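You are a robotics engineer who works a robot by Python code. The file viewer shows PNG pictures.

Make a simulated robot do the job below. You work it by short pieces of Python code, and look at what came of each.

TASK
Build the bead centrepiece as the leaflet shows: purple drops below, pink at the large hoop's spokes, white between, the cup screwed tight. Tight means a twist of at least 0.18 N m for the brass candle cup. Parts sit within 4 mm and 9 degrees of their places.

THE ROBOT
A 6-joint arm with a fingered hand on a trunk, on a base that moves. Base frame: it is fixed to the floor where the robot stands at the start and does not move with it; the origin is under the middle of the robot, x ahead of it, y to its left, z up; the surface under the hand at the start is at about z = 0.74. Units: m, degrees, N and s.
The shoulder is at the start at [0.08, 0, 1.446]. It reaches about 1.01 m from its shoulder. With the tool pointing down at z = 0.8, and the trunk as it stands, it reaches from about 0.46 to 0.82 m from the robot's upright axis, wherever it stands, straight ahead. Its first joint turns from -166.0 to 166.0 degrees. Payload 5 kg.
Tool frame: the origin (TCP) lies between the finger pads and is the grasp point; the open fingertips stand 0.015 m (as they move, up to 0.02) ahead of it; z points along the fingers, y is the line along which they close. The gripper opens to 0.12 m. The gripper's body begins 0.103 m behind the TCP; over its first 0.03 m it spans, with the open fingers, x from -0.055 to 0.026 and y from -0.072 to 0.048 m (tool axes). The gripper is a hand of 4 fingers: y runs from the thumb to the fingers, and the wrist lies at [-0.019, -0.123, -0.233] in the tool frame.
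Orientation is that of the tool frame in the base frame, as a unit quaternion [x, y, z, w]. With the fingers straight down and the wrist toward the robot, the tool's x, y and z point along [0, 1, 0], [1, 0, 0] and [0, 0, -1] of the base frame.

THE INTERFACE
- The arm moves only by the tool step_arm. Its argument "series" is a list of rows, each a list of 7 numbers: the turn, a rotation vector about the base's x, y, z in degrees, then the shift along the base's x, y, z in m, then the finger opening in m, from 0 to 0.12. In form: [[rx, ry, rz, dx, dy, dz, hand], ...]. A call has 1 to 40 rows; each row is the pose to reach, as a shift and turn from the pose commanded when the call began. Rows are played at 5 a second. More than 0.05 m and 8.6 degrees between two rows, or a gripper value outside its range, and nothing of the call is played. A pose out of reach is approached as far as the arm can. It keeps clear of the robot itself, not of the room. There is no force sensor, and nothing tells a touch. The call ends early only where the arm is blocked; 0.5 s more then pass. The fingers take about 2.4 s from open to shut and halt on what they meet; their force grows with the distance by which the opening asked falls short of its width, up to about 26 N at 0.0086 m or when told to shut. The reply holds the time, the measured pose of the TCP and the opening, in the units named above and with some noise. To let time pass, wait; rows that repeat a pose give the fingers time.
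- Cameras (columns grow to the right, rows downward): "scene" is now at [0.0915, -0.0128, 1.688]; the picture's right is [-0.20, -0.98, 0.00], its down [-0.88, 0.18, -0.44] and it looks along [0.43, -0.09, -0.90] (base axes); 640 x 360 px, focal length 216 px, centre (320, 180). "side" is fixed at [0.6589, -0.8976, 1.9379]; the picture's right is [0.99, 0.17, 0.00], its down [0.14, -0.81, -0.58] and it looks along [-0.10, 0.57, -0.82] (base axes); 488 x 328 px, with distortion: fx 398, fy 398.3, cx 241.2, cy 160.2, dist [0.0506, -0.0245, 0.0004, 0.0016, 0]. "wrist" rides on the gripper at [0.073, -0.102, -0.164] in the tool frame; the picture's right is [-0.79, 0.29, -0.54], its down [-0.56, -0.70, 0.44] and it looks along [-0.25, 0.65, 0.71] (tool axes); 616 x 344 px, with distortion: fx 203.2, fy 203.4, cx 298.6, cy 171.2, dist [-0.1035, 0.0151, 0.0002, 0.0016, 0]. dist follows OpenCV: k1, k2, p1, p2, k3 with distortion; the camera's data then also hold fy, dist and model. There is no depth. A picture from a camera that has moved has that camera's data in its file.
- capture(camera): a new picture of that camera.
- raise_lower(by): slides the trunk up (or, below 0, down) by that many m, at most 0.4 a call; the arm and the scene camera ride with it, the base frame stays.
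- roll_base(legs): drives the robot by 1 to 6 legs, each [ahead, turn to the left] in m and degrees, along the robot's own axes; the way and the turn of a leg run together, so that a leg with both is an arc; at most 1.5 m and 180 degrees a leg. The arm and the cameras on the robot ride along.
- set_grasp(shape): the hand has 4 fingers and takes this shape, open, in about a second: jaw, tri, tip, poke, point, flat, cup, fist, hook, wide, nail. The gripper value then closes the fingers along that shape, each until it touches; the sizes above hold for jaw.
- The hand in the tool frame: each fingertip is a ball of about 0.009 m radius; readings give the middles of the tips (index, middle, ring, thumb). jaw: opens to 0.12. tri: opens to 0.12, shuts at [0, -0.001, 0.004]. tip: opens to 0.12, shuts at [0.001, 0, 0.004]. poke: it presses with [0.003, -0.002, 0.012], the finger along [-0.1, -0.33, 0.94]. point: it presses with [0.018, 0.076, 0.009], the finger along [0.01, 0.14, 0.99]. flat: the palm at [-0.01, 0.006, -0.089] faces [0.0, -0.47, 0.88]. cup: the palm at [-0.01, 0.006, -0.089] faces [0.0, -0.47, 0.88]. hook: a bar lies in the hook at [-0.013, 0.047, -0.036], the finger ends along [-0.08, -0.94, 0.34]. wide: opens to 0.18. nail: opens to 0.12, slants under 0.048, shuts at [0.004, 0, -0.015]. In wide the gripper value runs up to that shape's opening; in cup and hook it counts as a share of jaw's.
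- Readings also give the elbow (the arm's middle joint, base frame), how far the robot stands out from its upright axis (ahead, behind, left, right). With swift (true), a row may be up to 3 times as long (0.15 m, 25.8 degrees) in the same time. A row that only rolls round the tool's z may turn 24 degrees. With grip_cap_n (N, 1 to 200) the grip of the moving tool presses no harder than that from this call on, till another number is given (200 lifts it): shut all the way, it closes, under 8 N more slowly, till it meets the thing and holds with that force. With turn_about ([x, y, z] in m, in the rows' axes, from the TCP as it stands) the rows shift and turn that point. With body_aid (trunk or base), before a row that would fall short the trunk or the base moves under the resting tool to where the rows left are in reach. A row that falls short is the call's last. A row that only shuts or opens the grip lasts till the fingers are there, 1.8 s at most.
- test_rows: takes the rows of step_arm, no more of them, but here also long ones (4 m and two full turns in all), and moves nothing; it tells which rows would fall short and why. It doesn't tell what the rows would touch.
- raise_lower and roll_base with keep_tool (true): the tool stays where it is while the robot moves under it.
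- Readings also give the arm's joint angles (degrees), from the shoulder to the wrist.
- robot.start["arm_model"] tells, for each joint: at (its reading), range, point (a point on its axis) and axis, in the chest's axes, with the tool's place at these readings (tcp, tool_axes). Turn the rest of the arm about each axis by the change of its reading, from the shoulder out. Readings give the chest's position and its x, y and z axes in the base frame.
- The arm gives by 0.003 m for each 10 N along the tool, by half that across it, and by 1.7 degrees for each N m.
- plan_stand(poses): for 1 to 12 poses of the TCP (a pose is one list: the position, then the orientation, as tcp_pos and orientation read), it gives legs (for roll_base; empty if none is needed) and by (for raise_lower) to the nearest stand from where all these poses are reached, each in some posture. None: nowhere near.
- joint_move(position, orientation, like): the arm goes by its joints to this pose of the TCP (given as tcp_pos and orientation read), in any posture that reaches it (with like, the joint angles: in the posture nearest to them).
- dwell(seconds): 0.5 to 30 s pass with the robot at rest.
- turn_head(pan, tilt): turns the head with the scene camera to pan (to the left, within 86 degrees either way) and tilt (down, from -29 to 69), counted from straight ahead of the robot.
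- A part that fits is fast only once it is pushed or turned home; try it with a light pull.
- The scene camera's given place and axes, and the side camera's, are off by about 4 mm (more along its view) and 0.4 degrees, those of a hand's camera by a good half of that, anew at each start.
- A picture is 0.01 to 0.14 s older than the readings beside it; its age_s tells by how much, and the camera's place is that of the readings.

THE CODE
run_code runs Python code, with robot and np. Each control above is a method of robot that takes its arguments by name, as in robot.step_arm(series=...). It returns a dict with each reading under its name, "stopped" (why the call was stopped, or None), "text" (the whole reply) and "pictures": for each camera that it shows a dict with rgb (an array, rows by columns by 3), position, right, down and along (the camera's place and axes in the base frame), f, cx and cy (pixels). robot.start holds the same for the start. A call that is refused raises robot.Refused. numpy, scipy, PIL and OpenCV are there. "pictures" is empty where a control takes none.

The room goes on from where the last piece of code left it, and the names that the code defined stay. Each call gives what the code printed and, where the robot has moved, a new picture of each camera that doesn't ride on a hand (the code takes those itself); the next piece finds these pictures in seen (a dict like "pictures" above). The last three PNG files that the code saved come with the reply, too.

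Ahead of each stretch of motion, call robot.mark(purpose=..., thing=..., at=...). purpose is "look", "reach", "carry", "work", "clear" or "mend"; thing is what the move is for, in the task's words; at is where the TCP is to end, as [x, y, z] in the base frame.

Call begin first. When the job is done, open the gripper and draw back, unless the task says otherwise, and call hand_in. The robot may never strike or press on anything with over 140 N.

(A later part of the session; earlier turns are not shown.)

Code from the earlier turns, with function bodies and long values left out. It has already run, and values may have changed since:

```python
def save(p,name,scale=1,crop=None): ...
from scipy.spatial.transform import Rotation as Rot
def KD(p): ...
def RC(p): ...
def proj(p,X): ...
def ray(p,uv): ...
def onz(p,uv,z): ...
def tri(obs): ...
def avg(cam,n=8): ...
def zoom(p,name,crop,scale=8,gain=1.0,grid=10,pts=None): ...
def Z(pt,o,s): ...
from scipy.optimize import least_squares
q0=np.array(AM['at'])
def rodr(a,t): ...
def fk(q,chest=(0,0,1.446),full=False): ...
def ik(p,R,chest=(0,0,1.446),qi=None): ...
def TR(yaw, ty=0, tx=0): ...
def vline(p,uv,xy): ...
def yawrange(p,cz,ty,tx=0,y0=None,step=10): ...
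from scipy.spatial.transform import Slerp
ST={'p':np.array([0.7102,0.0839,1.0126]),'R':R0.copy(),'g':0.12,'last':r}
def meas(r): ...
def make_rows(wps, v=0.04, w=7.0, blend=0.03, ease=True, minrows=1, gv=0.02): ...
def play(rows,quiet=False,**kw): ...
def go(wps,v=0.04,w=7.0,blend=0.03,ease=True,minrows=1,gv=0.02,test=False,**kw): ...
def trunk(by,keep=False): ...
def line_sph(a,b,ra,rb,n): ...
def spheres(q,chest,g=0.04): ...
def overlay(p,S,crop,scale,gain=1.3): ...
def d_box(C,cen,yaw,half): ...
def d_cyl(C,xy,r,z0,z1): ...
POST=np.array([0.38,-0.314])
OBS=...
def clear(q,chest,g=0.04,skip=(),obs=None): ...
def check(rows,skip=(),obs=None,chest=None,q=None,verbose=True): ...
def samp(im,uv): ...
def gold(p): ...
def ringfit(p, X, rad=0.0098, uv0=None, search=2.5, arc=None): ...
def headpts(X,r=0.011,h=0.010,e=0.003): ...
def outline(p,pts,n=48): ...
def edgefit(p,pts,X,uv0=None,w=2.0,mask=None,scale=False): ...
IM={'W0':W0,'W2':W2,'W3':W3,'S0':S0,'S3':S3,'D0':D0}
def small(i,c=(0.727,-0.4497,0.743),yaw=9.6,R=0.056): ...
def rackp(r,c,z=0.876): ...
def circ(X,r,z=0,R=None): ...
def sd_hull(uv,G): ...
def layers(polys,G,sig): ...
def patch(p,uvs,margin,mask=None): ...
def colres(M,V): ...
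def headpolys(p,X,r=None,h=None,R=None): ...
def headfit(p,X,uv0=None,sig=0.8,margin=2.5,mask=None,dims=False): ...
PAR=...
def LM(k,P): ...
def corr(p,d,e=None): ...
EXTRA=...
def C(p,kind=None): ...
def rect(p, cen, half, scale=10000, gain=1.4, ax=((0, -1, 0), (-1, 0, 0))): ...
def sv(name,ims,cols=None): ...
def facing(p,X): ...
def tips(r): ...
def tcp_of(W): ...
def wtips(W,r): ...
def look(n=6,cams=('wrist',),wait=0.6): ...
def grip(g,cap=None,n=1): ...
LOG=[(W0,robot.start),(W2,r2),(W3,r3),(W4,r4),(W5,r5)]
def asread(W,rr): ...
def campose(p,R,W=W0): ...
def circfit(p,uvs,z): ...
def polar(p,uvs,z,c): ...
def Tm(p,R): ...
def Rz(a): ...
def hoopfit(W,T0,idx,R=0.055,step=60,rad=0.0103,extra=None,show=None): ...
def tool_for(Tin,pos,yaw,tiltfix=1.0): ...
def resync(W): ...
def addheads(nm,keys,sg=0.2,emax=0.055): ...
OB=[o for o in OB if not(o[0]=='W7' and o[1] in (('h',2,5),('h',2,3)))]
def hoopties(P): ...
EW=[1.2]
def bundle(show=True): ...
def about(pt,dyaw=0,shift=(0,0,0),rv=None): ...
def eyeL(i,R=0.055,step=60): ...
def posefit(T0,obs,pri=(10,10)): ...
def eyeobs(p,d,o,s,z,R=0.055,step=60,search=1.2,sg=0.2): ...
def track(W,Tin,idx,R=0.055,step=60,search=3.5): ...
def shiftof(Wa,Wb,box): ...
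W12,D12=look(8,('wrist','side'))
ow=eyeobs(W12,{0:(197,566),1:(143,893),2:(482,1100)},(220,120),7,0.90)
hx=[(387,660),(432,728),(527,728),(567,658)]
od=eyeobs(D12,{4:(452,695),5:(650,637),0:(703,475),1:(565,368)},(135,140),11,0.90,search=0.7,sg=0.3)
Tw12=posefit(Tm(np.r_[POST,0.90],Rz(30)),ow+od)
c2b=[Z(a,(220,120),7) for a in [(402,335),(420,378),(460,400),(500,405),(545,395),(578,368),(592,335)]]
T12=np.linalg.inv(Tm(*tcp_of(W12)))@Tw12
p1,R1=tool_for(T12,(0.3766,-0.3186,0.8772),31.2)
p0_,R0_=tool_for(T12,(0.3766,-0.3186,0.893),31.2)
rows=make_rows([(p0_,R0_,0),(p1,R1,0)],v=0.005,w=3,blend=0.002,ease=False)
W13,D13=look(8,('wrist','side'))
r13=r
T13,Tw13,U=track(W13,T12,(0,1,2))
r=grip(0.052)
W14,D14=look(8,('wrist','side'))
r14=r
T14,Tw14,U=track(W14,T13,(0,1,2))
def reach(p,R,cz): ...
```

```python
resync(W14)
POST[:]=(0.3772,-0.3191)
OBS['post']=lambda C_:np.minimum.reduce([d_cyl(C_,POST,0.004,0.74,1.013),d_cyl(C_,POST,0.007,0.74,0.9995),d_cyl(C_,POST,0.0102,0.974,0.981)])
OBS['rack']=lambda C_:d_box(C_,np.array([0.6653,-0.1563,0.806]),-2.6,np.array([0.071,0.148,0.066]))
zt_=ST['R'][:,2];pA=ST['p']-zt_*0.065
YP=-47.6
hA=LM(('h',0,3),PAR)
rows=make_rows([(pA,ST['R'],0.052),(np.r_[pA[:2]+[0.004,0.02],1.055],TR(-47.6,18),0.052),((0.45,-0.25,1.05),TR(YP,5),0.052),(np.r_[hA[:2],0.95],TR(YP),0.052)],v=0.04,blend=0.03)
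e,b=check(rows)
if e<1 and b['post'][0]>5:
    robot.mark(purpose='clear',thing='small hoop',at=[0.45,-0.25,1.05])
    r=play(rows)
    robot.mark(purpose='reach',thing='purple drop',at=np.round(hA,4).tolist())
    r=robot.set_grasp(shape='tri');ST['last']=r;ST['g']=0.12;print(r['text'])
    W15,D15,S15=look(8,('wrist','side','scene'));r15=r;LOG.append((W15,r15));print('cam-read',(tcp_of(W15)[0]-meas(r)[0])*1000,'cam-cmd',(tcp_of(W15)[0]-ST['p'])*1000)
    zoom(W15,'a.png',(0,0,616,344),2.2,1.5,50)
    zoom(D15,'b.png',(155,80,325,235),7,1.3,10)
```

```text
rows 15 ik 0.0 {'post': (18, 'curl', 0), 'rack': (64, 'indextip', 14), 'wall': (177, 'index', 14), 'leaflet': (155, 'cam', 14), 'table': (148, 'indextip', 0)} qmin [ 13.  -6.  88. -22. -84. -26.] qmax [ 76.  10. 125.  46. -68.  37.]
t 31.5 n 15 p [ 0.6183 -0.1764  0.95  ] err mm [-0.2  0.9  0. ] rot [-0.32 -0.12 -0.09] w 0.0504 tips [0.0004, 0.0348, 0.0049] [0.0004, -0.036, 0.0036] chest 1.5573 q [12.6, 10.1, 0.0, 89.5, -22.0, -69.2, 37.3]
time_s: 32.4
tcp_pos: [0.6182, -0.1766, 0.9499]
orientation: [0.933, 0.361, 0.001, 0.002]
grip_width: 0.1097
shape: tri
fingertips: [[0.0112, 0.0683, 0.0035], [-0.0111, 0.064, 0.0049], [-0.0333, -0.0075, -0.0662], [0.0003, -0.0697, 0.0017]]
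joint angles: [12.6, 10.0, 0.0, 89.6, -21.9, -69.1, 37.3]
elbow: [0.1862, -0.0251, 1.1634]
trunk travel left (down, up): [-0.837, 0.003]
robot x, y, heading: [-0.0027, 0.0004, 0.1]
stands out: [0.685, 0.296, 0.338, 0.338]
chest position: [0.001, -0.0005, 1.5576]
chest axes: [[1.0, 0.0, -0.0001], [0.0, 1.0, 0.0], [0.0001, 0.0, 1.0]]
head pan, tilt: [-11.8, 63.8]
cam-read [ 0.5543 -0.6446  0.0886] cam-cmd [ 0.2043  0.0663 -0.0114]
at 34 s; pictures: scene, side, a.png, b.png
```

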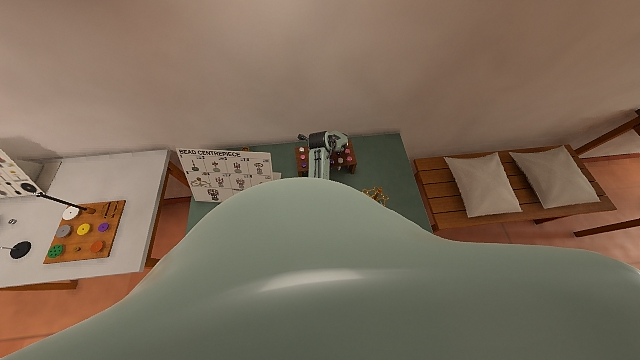

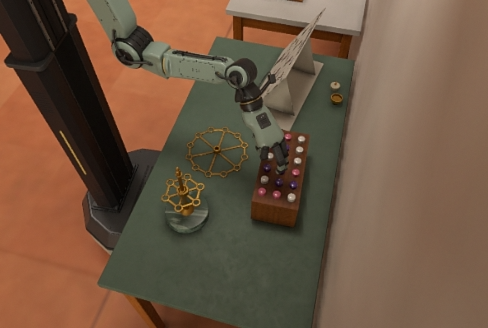

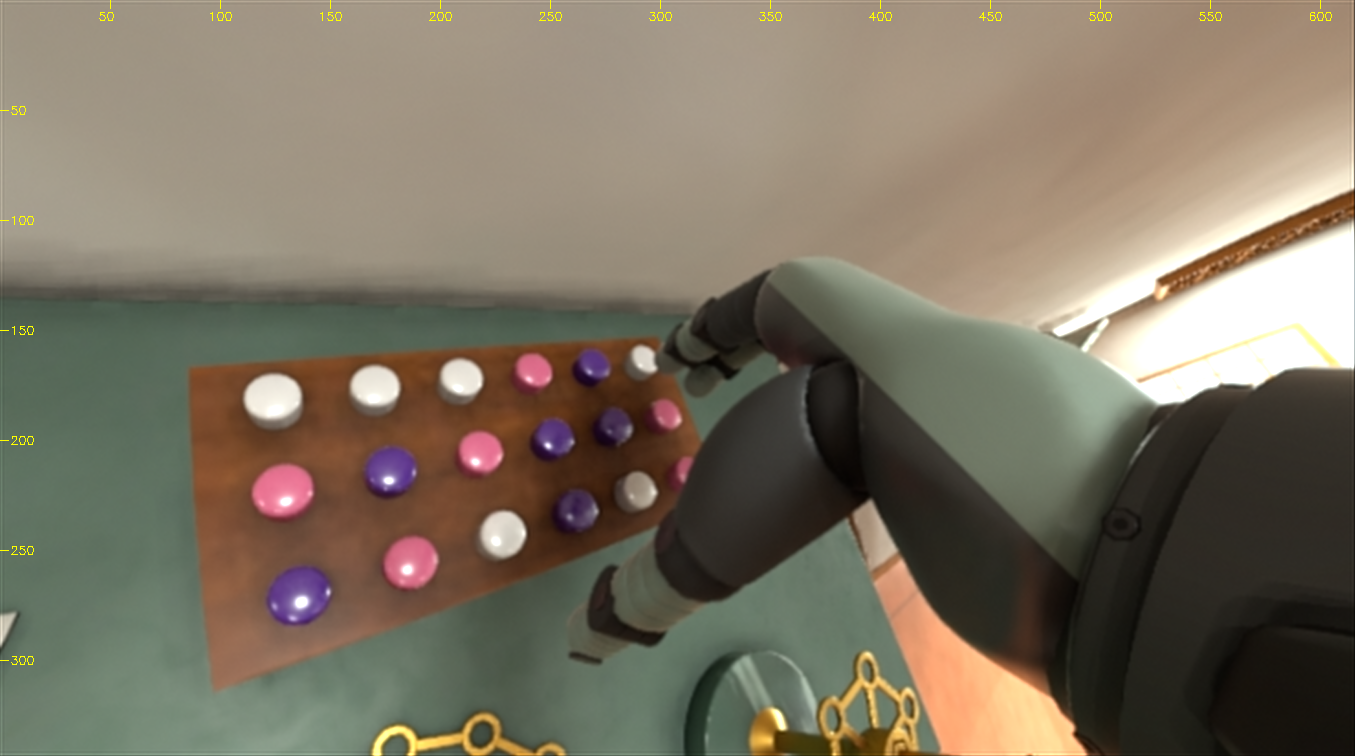

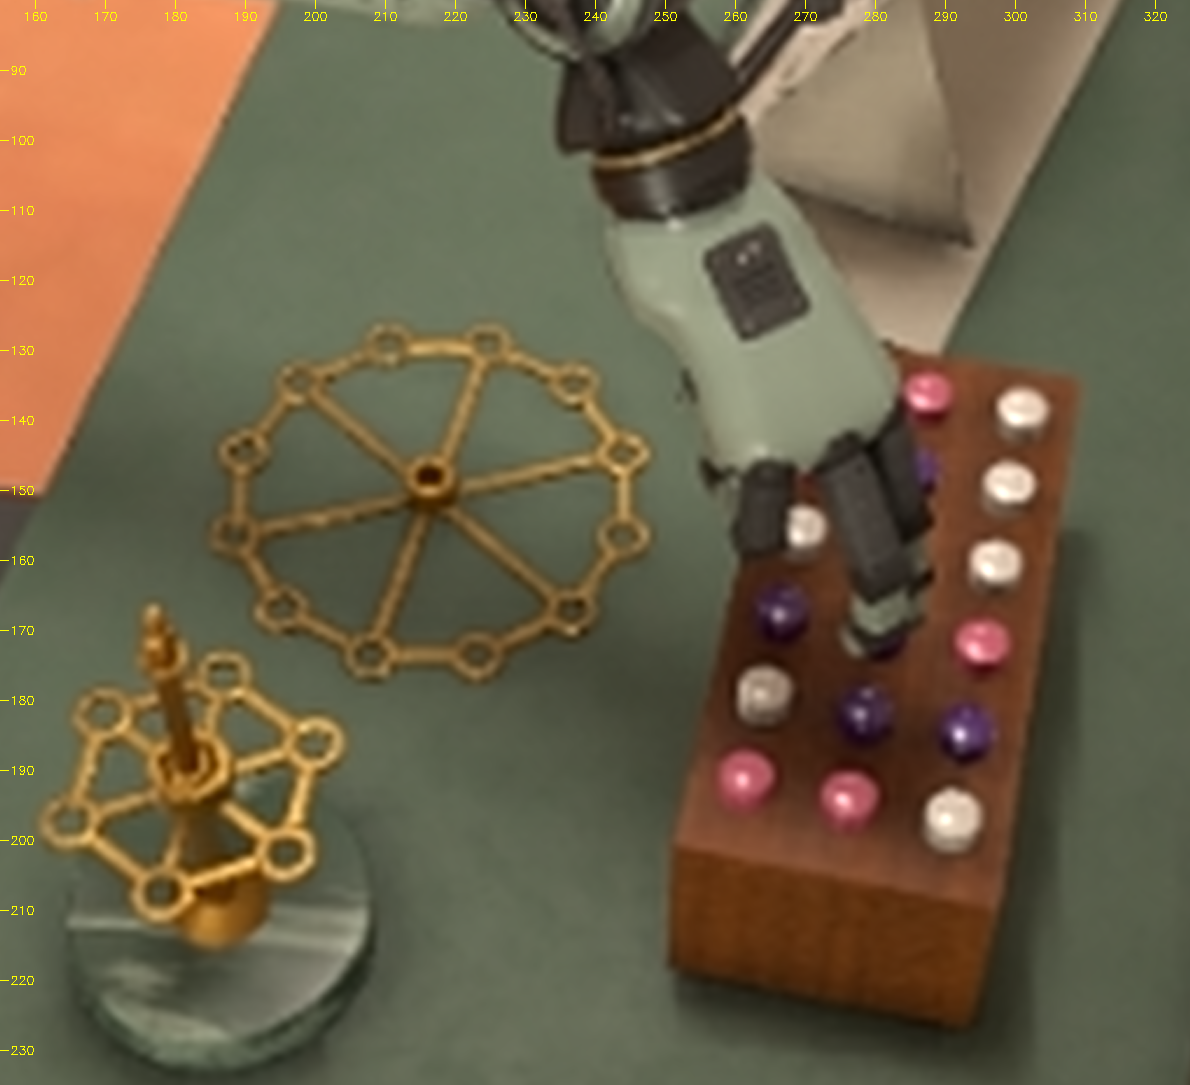

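```python
IM.update({'W15':W15,'D15':D15,'W14':W14})
addheads('W15',[(a,b) for a in range(3) for b in range(6) if (a,b) not in ((0,5),(2,5),(1,5))],0.2,0.06)
PAR['se2']=np.array([0.3772,-0.3191,0.8775,30.5,0.055])
def addeyes(nm,key,idx,search=1.5,sg=0.2):
    c=C(IM[nm])
    for i in idx:
        X=LM((key,i),PAR);u0=proj(c,X)[0];u=ringfit(c,X,0.0103,u0,search);OB.append((nm,(key,i),u,sg));print(nm,key,i,np.round(u0,1),np.round(u-u0,2))
addeyes('D15','se2',range(6),0.8);addeyes('W14','se2',(0,1),3);addeyes('W15','se2',(0,1),3,0.35)
for i in range(12):
    u0=proj(C(W15),LM(('be',i),PAR))[0]
    if 0<u0[0]<600 and 300<u0[1]<336: addeyes('W15','be',(i,),2,0.3)
for nm,uvs,z in (('c2',[Z(a,(220,100),6) for a in [(309,300),(322,335),(355,358),(400,364),(450,350),(480,325),(491,298),(478,262),(322,268)]],0.9805),):
    c,rad=circfit(C(W14),uvs,z);OB.append(('W14',('post',nm),proj(C(W14),np.r_[c,z])[0],0.4));print(c,rad)
OB.append(('W14',('post','tip'),Z((388,55),(220,100),6),0.5))
EXTRA.append(lambda P:[(P['se2'][4]-P['se'][4])/1e-4,(P['se2'][0]-P['post'][0])/5e-4,(P['se2'][1]-P['post'][1])/5e-4])
E=bundle(('W','D','rack','se2','be','post','c1','c2','tip','cup','candle'))
print({k:np.round(RC(IM[k[1:]]).T@PAR[k][:3],2) for k in PAR if k[:2]=='eW'})
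print(E['W15'],E['W14'])
```

```text
D15 se2 0 [199.6 186.4] [ 0.05 -0.1 ]
D15 se2 1 [186.8 176.8] [-0.01 -0.33]
D15 se2 2 [169.7 182.1] [ 0.01 -0.21]
D15 se2 3 [164.8 197.4] [ 0.17 -0.18]
D15 se2 4 [177.9 207.6] [ 0.2  -0.27]
D15 se2 5 [195.6 201.9] [ 0.06 -0.07]
W14 se2 0 [248.9 199.6] [-0.55 -0.24]
W14 se2 1 [240.5 246.1] [-0.6  -0.33]
W15 se2 0 [378.1 326.3] [0.47 0.47]
W15 se2 1 [383.  370.5] [ 2.92 -2.99]
W15 be 11 [218.6 333.7] [0.04 0.  ]
[ 0.3759 -0.3189] 0.010366480412188123
W [-0.9298 -1.3344 -0.1249 -0.1112  0.2786 -0.1192] +- [0.9443 1.1059 1.4036 0.0759 0.0784 0.0857]
D [-1.7686  2.1914  4.3592 -0.2793  0.0852 -0.1597] +- [2.1381 2.0854 2.6748 0.0749 0.09   0.0877]
rack [ 0.6251 -0.0394  0.8715 -2.6077  0.046 ] +- [0.0011 0.0011 0.0012 0.1025 0.0001]
be [ 0.4212 -0.0516  0.7427 -5.4093  0.105 ] +- [0.0011 0.0011 0.0012 0.1311 0.0003]
post [ 0.3777 -0.3198] +- [0.001 0.001]
c1 [0.8746] +- [0.0017]
c2 [0.9804] +- [0.0014]
tip [1.0118] +- [0.0014]
cup [0.8435 0.2702 0.767 ] +- [0.002  0.0019 0.0024]
candle [0.8366 0.3508 0.7562] +- [0.0022 0.0023 0.0028]
se2 [ 0.378  -0.3194  0.8796 30.6213  0.0549] +- [0.001  0.001  0.0013 0.2322 0.0002]
{'D0': 0.08, 'D15': 0.09, 'D8': 0.07, 'S0': 0.16, 'S3': 0.19, 'W0': 0.18, 'W14': 0.24, 'W15': 0.56, 'W2': 0.12, 'W3': 0.05, 'W4': 0.11, 'W7': 0.2, 'W8': 0.17} chi2 131.2597976808363
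{'eW0': array([0.17, 0.08, 0.21]), 'eW2': array([0.41, 0.8 , 0.03]), 'eW3': array([ 0.08, -1.2 ,  0.36]), 'eW4': array([-0.14, -0.  , -0.53]), 'eW7': array([-0.43, -0.08, -0.03]), 'eW8': array([-0.06,  0.77, -0.75]), 'eW14': array([ 0.49, -0.39,  0.93]), 'eW15': array([-0.23,  0.18,  0.01])}
[[-0.0837 -0.0198]
 [-0.02    0.0012]
 [ 0.1894  0.0861]
 [ 0.0986  0.0201]
 [-0.2911 -0.1259]
 [-0.023   0.0228]
 [ 0.0422 -0.1018]
 [ 0.0644  0.0453]
 [-0.0154 -0.0666]
 [-0.0461 -0.0261]
 [-0.0785  0.0556]
 [ 0.0259  0.0189]
 [ 0.035   0.094 ]
 [ 0.0453  0.0222]
 [ 0.0427 -0.0209]
 [ 0.5367 -0.9191]
 [-1.7606  2.5986]
 [-0.0186 -0.0883]] [[ 0.0599 -0.0812]
 [ 0.1392  0.0796]
 [-0.3604  0.1903]
 [-0.2284 -0.4501]]
at 34 s; pictures: none, as the robot has not moved
```

```python
OB=[o for o in OB if not(o[0]=='W15' and o[1][0]=='se2')]
E=bundle(('W','rack','se2','post'))
resync(W15)
hA=LM(('h',0,3),PAR);print(hA)
Rp=TR(YP)
r=go([(np.r_[hA[:2],0.895],Rp,0.034)],v=0.015,gv=0.012)
W16=look(8);r16=r;LOG.append((W16,r16));print('cam-read',(tcp_of(W16)[0]-meas(r)[0])*1000,'cam-cmd',(tcp_of(W16)[0]-ST['p'])*1000);print(r['fingertips'])
def alltips(W,r):
    p,R=tcp_of(W);return np.array([p+R@np.array(t) for t in r['fingertips']])
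pp=np.vstack([circ(LM(('h',a,b),PAR),0.0115,-0.001)[::2] for a in range(3) for b in range(6)]+[alltips(W16,r)])
zoom(W16,'a.png',(220,140,360,290),8,1.8,10,proj(C(W16),pp))
```

```text
W [-0.9651 -1.283  -0.265  -0.1031  0.2762 -0.1265] +- [0.9449 1.1129 1.4094 0.0776 0.0787 0.0859]
rack [ 0.6251 -0.0394  0.8715 -2.5941  0.046 ] +- [0.0012 0.0011 0.0012 0.1035 0.0001]
post [ 0.3777 -0.3198] +- [0.001 0.001]
se2 [ 0.378  -0.3193  0.8793 30.5403  0.055 ] +- [0.001  0.001  0.0014 0.2368 0.0002]
{'D0': 0.08, 'D15': 0.09, 'D8': 0.07, 'S0': 0.16, 'S3': 0.19, 'W0': 0.18, 'W14': 0.23, 'W15': 0.08, 'W2': 0.12, 'W3': 0.05, 'W4': 0.11, 'W7': 0.2, 'W8': 0.17} chi2 95.09698574303114
[ 0.6188 -0.1774  0.8715]
t 38.2 n 10 p [ 0.6184 -0.1772  0.8941] err mm [-0.4  0.2 -0.9] rot [-0.17 -0.19 -0.2 ] w 0.0353 tips [0.0112, 0.0241, 0.0042] [-0.0002, -0.0243, 0.0025] chest 1.5576 q [12.7, 10.3, 0.0, 79.9, -23.6, -60.4, 41.3]
cam-read [ 0.4529 -0.0217  0.6796] cam-cmd [ 0.034   0.1315 -0.2204]
[[0.0112, 0.0241, 0.0042], [-0.0105, 0.0246, 0.0044], [-0.0332, -0.0074, -0.0668], [-0.0002, -0.0243, 0.0025]]
at 38 s; pictures: scene, side, a.png
```

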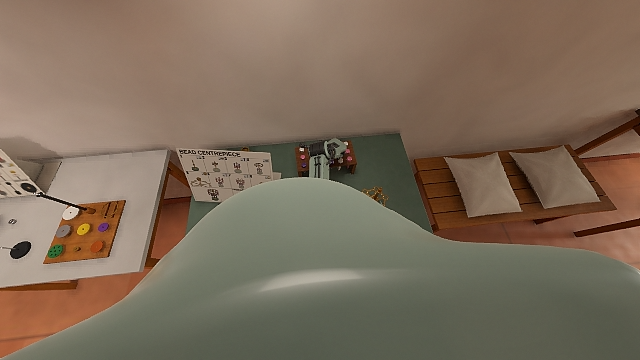

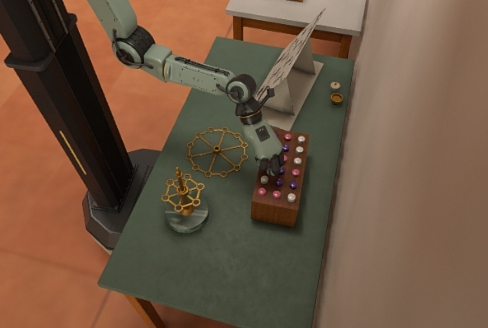

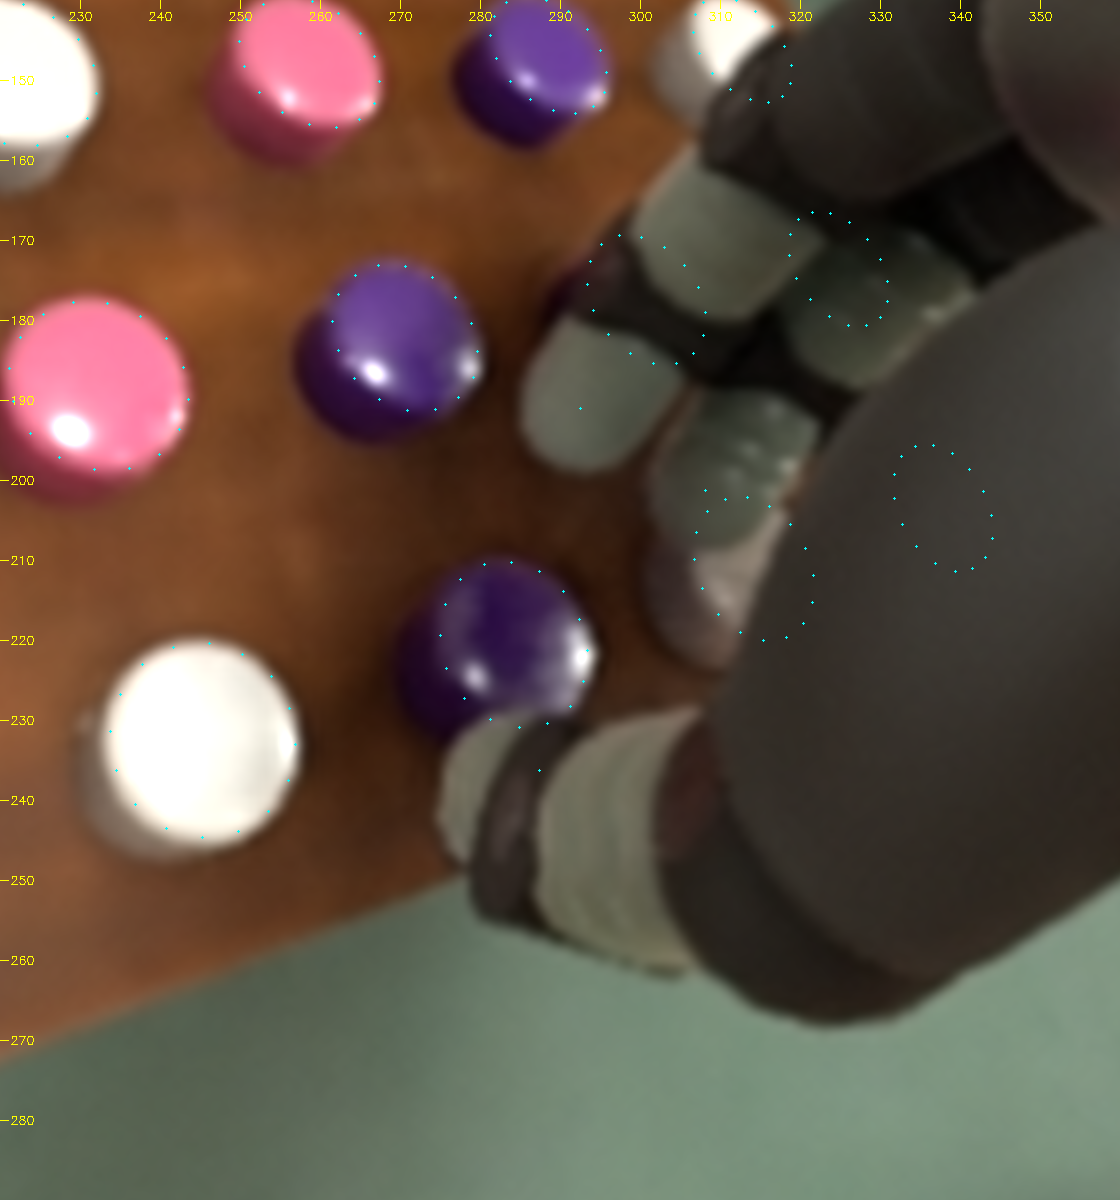

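```python
GC=np.array([0.0003,0.0016,0.0035])   # middle of the three-finger grip, tool frame
TX=-2.0
def grasp_pose(head,yaw,dz=-0.0048,ty=0,tx=None):
    R=TR(yaw,ty,TX if tx is None else tx);return np.array(head)+[0,0,dz]-R@GC,R
pg,Rg=grasp_pose(hA,YP)
r=go([(pg+[0,0,0.016],Rg,0.034),(pg,Rg,0.034)],v=0.008,blend=0.003,ease=False)
W17=look(6);r17=r;print('cam-cmd',(tcp_of(W17)[0]-ST['p'])*1000,r['fingertips'])
r=grip(0.0,8)
W18=look(6);r18=r;print('cam-cmd',(tcp_of(W18)[0]-ST['p'])*1000,r['fingertips'],alltips(W18,r))
hp=np.r_[circ(hA,0.0115,-0.001)[::2],circ(hA,0.0115,-0.0145)[::2]]
sv('a.png',[zoom(W,None,(262,172,332,252),10,2.2,10,proj(C(W),np.r_[hp,alltips(W,rr)])) for W,rr in ((W17,r17),(W18,r18))])
```

```text
t 39.5 n 4 p [ 0.6163 -0.1759  0.8737] err mm [-1.1  0.4  3.5] rot [ 0.31 -0.08  0.17] w 0.0346 tips [0.0115, 0.0259, 0.0036] [-0.0008, -0.0273, 0.004] chest 1.557 q [12.1, 9.8, 0.0, 76.5, -26.0, -55.8, 44.4]
cam-cmd [0.6229 2.7017 4.4059] [[0.0115, 0.0259, 0.0036], [-0.0111, 0.0261, 0.0039], [-0.0334, -0.0078, -0.0644], [-0.0008, -0.0273, 0.004]]
t 41.4 n 1 p [ 0.6164 -0.1756  0.874 ] err mm [-1.   0.7  3.8] rot [0.27 0.02 0.16] w 0.013 tips [0.0115, 0.0171, 0.0048] [0.0004, -0.0168, 0.0045] chest 1.5568 q [12.1, 9.9, 0.0, 76.5, -25.7, -56.0, 44.2]
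cam-cmd [0.145  2.258  6.7054] [[0.0115, 0.0171, 0.0048], [-0.0107, 0.0167, 0.0055], [-0.0328, -0.0085, -0.066], [0.0004, -0.0168, 0.0045]] [[ 0.6377 -0.179   0.8726]
 [ 0.6211 -0.1937  0.8718]
 [ 0.5861 -0.1886  0.9425]
 [ 0.6066 -0.1615  0.8719]]
at 41 s; pictures: scene, side, a.png
```

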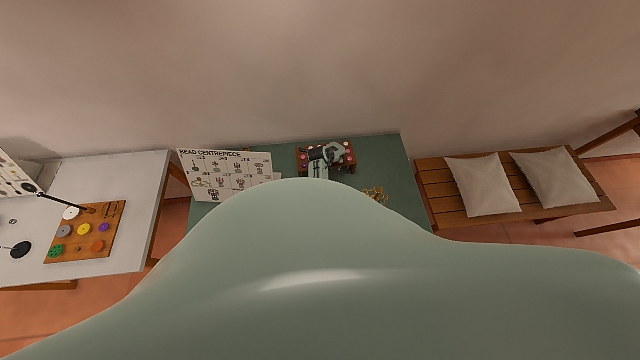

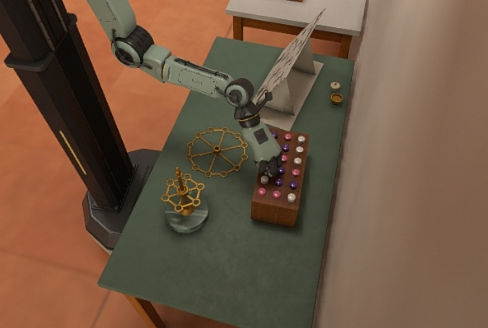

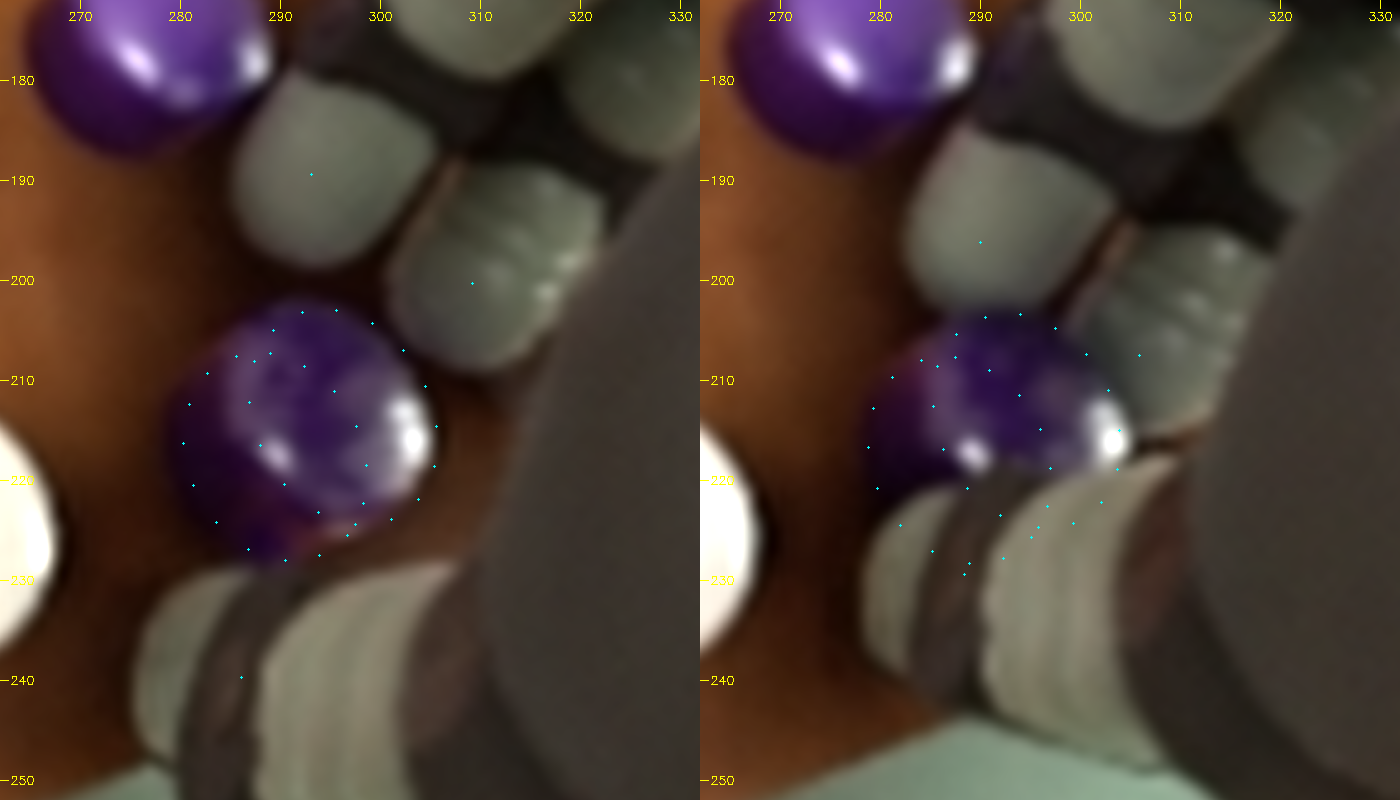

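```python
def locate(W,keys,dims=False,show=True,rotsd=0.15):
    c=C(W);obs=[]
    for k in keys:
        X=LM(('h',)+k,PAR);u0=proj(c,X)[0]
        if not(16<u0[0]<600 and 16<u0[1]<326): continue
        u,d,O,e=headfit(c,X,u0,1.0,3,dims=dims)
        if dims: print(k,d.round(2),round(e,3))
        if e<0.075: obs.append((X,u))
    X=np.array([o[0] for o in obs]);U=np.array([o[1] for o in obs])
    def mk(x):
        q=dict(c);q['position']=c['position']+x[:3]*1e-3;M=RC(c)@Rot.from_rotvec(x[3:],degrees=True).as_matrix().T;q['right'],q['down'],q['along']=M;return q
    s=least_squares(lambda x:np.r_[(proj(mk(x),X)-U).ravel()/0.2,x[:3]/5,x[3:]/rotsd],np.zeros(6),loss='soft_l1')
    if show: print('n',len(X),'true-cam',s.x.round(2),'rms',np.sqrt(np.mean(s.fun[:-6]**2)*0.04).round(2))
    return s.x,mk(s.x)
KK=[(a,b) for a in range(3) for b in range(3)]+[(2,3),(2,4)]
for W,rr in ((W15,r15),(W16,r16),(W17,r17),(W18,r18)):
    x,_=locate(W,KK,dims=W is W16);p,R=tcp_of(W);pf,Rf=fk(np.array(rr['joint angles']),np.array(rr['chest position']))
    print('  read-cam',(meas(rr)[0]-p)*1000,'fk-cam',(pf-p)*1000,'true tcp',p+x[:3]*1e-3)
W18b=avg('wrist',6);print(tcp_of(W18b)[0],tcp_of(W18)[0]);locate(W18b,KK)
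zoom(W18b,'a.png',(100,100,360,320),5,1.8,20)
```

```text
n 11 true-cam [-0.08  0.13  0.21  0.    0.04 -0.01] rms 0.06
  read-cam [-0.5543  0.6446 -0.0886] fk-cam [-0.225  -0.3318 -0.1565] true tcp [ 0.6187 -0.1771  0.9502]
(0, 0) [-0.02 -9.59] 0.051
(0, 1) [0.18 0.65] 0.033
(0, 2) [0.22 3.26] 0.034
(1, 0) [0.16 0.32] 0.033
(1, 1) [0.01 0.56] 0.044
(1, 2) [0.21 0.71] 0.031
(2, 0) [ 0.27 -0.62] 0.023
(2, 1) [ 0.26 -0.14] 0.024
(2, 2) [ 0.24 -0.17] 0.022
(2, 3) [0.29 0.08] 0.029
(2, 4) [ 0.27 -0.26] 0.043
n 11 true-cam [ 0.46 -0.39 -0.39 -0.01  0.06 -0.04] rms 0.09
  read-cam [-0.4529  0.0217 -0.6796] fk-cam [-0.0174 -1.4456 -0.3786] true tcp [ 0.6193 -0.1776  0.8944]
n 11 true-cam [-0.52 -1.7   0.36 -0.05  0.1  -0.05] rms 0.09
  read-cam [-1.7596 -2.3172 -0.8764] fk-cam [-3.0591 -1.4986 -1.2138] true tcp [ 0.6175 -0.1753  0.8749]
n 11 true-cam [ 0.32 -0.94 -1.27  0.01  0.16 -0.05] rms 0.1
  read-cam [-1.1817 -1.5735 -2.876 ] fk-cam [-2.2675 -0.0564 -3.4471] true tcp [ 0.6179 -0.175   0.8756]
[ 0.6176 -0.174   0.8769] [ 0.6176 -0.174   0.8769]
n 11 true-cam [ 0.33 -0.94 -1.27  0.01  0.16 -0.05] rms 0.1
at 41 s; pictures: a.png
```

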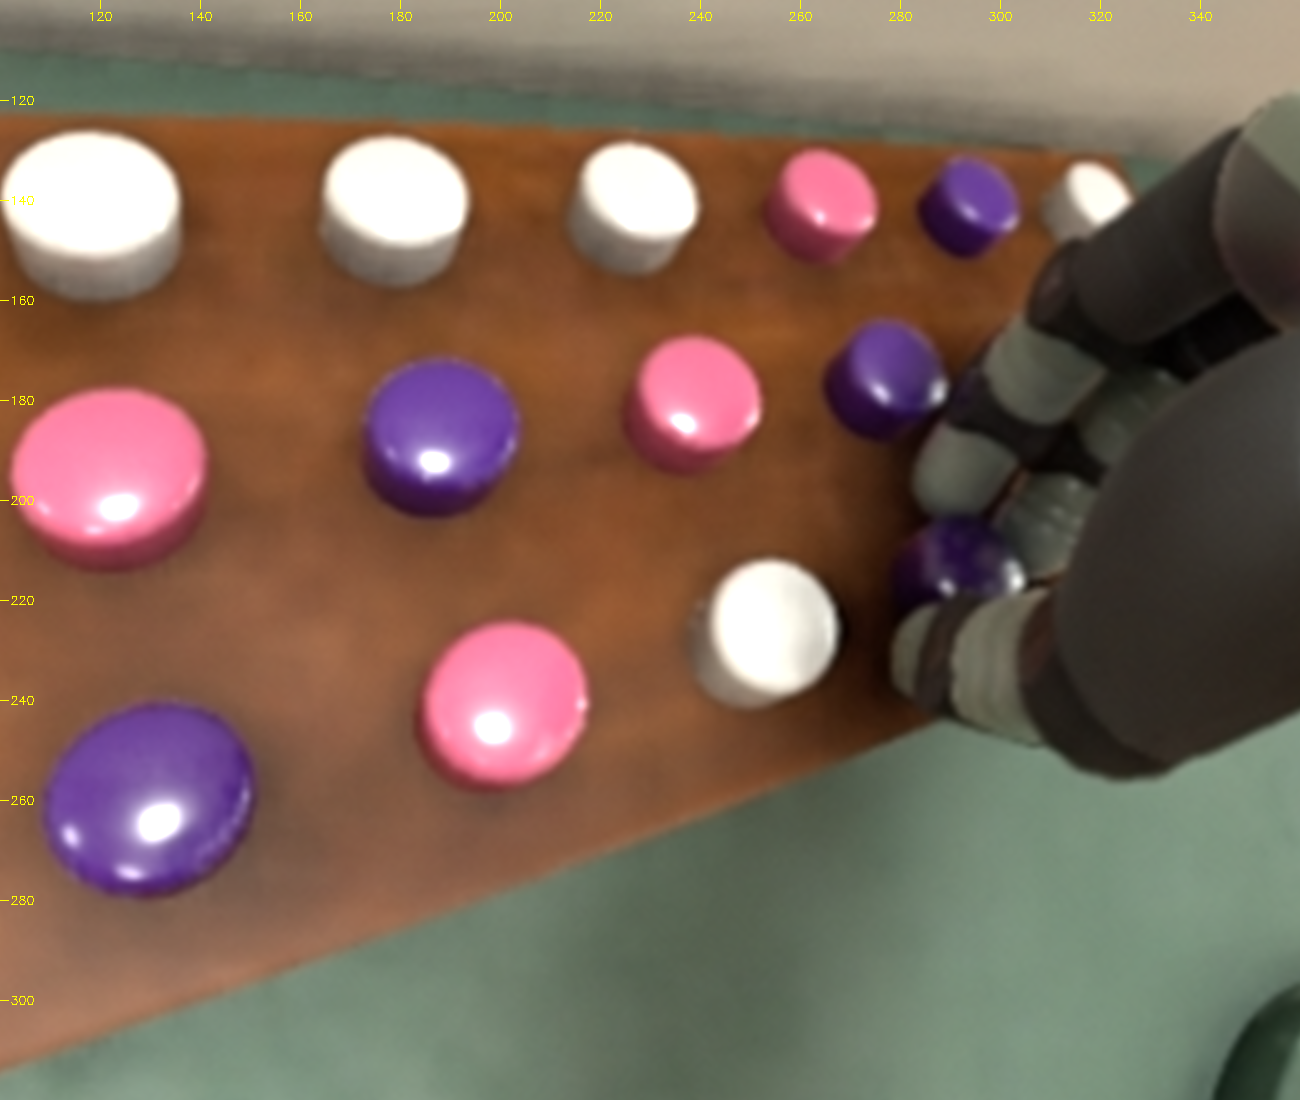

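```python
HR=0.0117
IM.update({'W16':W16,'W17':W17})
for nm in ('W16','W17'): addheads(nm,[k for k in KK if k!=(0,0)],0.2,0.06)
EXTRA[1]=lambda P:[(P['se'][2]-0.7445)/0.003]
EXTRA[0]=lambda P:[(P['se'][2]-P['be'][2])/0.0005,(P['corner'][2]-P['se'][2]+0.004)/0.0015,(P['corner2'][2]-P['se'][2]+0.004)/0.0015]
z17=tcp_of(W17)[0][2];M17=RC(W17).T
EXTRA.append(lambda P:[((P['rack'][2]-0.0145)-(z17+(M17@P.get('eW17',np.zeros(6))[:3])[2]*1e-3-0.0133))/0.001])
EW[0]=1.0
E=bundle(('W','D','rack','se','se2','be','post','c1','c2','tip','cup','candle','corner'))
print({k:np.round(RC(IM[k[1:]]).T@PAR[k][:3],2) for k in PAR if k[:2]=='eW'})
```

```text
skip (0, 1) [-2.8772 -0.1499] 0.034008474311957124
skip (0, 2) [-2.6438 -0.2159] 0.04325132968819189
skip (1, 0) [-3.3725 -0.3925] 0.03243866059448763
skip (1, 1) [-2.811  -0.3039] 0.043082710119747465
skip (2, 0) [-2.9206 -0.6307] 0.026854572901560812
skip (2, 1) [-2.5011 -0.5289] 0.027517327409838102
W [-0.1008 -2.1578 -2.6297 -0.1092  0.2647 -0.1272] +- [0.7761 0.97   1.0905 0.072  0.0687 0.0783]
D [-2.0135  0.6037  2.059  -0.2549  0.072  -0.1693] +- [2.038  2.0162 2.3478 0.076  0.0857 0.0815]
rack [ 0.6245 -0.0384  0.8739 -2.5894  0.0461] +- [0.001  0.001  0.0009 0.0939 0.0001]
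se [ 0.7276 -0.4562  0.745   9.8582  0.055 ] +- [0.001  0.0011 0.001  0.1342 0.0001]
be [ 0.4204 -0.0507  0.745  -5.3978  0.1051] +- [0.0009 0.0009 0.001  0.1241 0.0003]
post [ 0.3769 -0.3191] +- [0.0008 0.0009]
c1 [0.8769] +- [0.0015]
c2 [0.9826] +- [0.0012]
tip [1.0141] +- [0.0011]
cup [0.8428 0.2713 0.7694] +- [0.0019 0.0017 0.0023]
candle [0.8358 0.352  0.7587] +- [0.002  0.0021 0.0027]
corner [ 0.8012 -0.6505  0.7404] +- [0.0019 0.0023 0.0016]
se2 [ 0.3772 -0.3186  0.8816 30.5505  0.055 ] +- [0.0008 0.0009 0.0011 0.2321 0.0002]
{'D0': 0.09, 'D15': 0.09, 'D8': 0.08, 'S0': 0.15, 'S3': 0.19, 'W0': 0.14, 'W14': 0.24, 'W15': 0.08, 'W16': 0.09, 'W17': 0.05, 'W2': 0.11, 'W3': 0.05, 'W4': 0.11, 'W7': 0.2, 'W8': 0.17} chi2 112.77071766847496
{'eW0': array([0.3 , 0.58, 0.15]), 'eW2': array([0.65, 0.79, 0.1 ]), 'eW3': array([ 0.38, -1.11,  0.45]), 'eW4': array([ 0.17,  0.11, -0.4 ]), 'eW7': array([-0.29,  0.1 ,  0.04]), 'eW8': array([ 0.22,  1.15, -0.63]), 'eW14': array([0.8 , 0.57, 0.93]), 'eW15': array([-0.62,  0.18, -0.01]), 'eW16': array([-0.2 , -0.38, -0.5 ]), 'eW17': array([-1.15, -1.97, -0.1 ])}
at 41 s; pictures: none, as the robot has not moved
```

```python
robot.mark(purpose='carry',thing='purple drop',at=[0.33,-0.347,0.896])
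r=go([(ST['p']+[0,0,0.105],ST['R'],0)],v=0.018)
W19,D19=look(8,('wrist','side'));r19=r;print('cam-cmd',(tcp_of(W19)[0]-ST['p'])*1000,r['fingertips']);locate(W19,KK)
def toolpts(W,L): p,R=tcp_of(W);return p+np.array(L)@R.T
Rt=ST['R'].T
axis=[GC+Rt@[0,0,0.0048-z] for z in np.arange(0,0.08,0.01)]
zoom(W19,'a.png',(240,110,440,290),6.5,1.9,10,proj(C(W19),toolpts(W19,axis)))
zoom(D19,'b.png',(215,50,315,180),9,1.4,10,proj(C(D19),toolpts(W19,axis)))
def tool_ray(uv,x):
    c=C(W19);p,R=tcp_of(W19);o=R.T@(c['position']-p);d=R.T@ray(c,uv)[0];return o+d*(x-o[0])/d[0]
for n,uv,x in (('iMCP',(355,138),0.017),('iPIP',(314,160),0.0135),('iDIP',(299,183),0.012),('tIP',(293,232),0.001),('tMCP',(325,238),0.003),('tCMC',(378,190),0.008)): print(n,tool_ray(uv,x))
```

```text
t 43.4 n 8 p [ 0.6168 -0.176   0.9753] err mm [-0.6  0.3  0.1] rot [-0.16 -0.14  0.05] w 0.0122 tips [0.0107, 0.0177, 0.0041] [-0.0002, -0.0163, 0.0038] chest 1.5585 q [12.1, 9.2, 0.0, 94.2, -22.7, -71.4, 36.7]
cam-cmd [-1.9054 -0.7428 -0.6477] [[0.0107, 0.0177, 0.0041], [-0.012, 0.0165, 0.0056], [-0.0332, -0.0048, -0.0768], [-0.0002, -0.0163, 0.0038]]
n 11 true-cam [1.28 0.68 0.65 0.02 0.02 0.01] rms 0.05
iMCP [ 0.017   0.0241 -0.0942]
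iPIP [ 0.0135  0.0499 -0.0287]
iDIP [ 0.012   0.0293 -0.0085]
tIP [ 0.001  -0.0235 -0.0103]
tMCP [ 0.003  -0.0426 -0.0639]
tCMC [ 0.008  -0.0276 -0.1093]
at 43 s; pictures: scene, side, a.png, b.png
```

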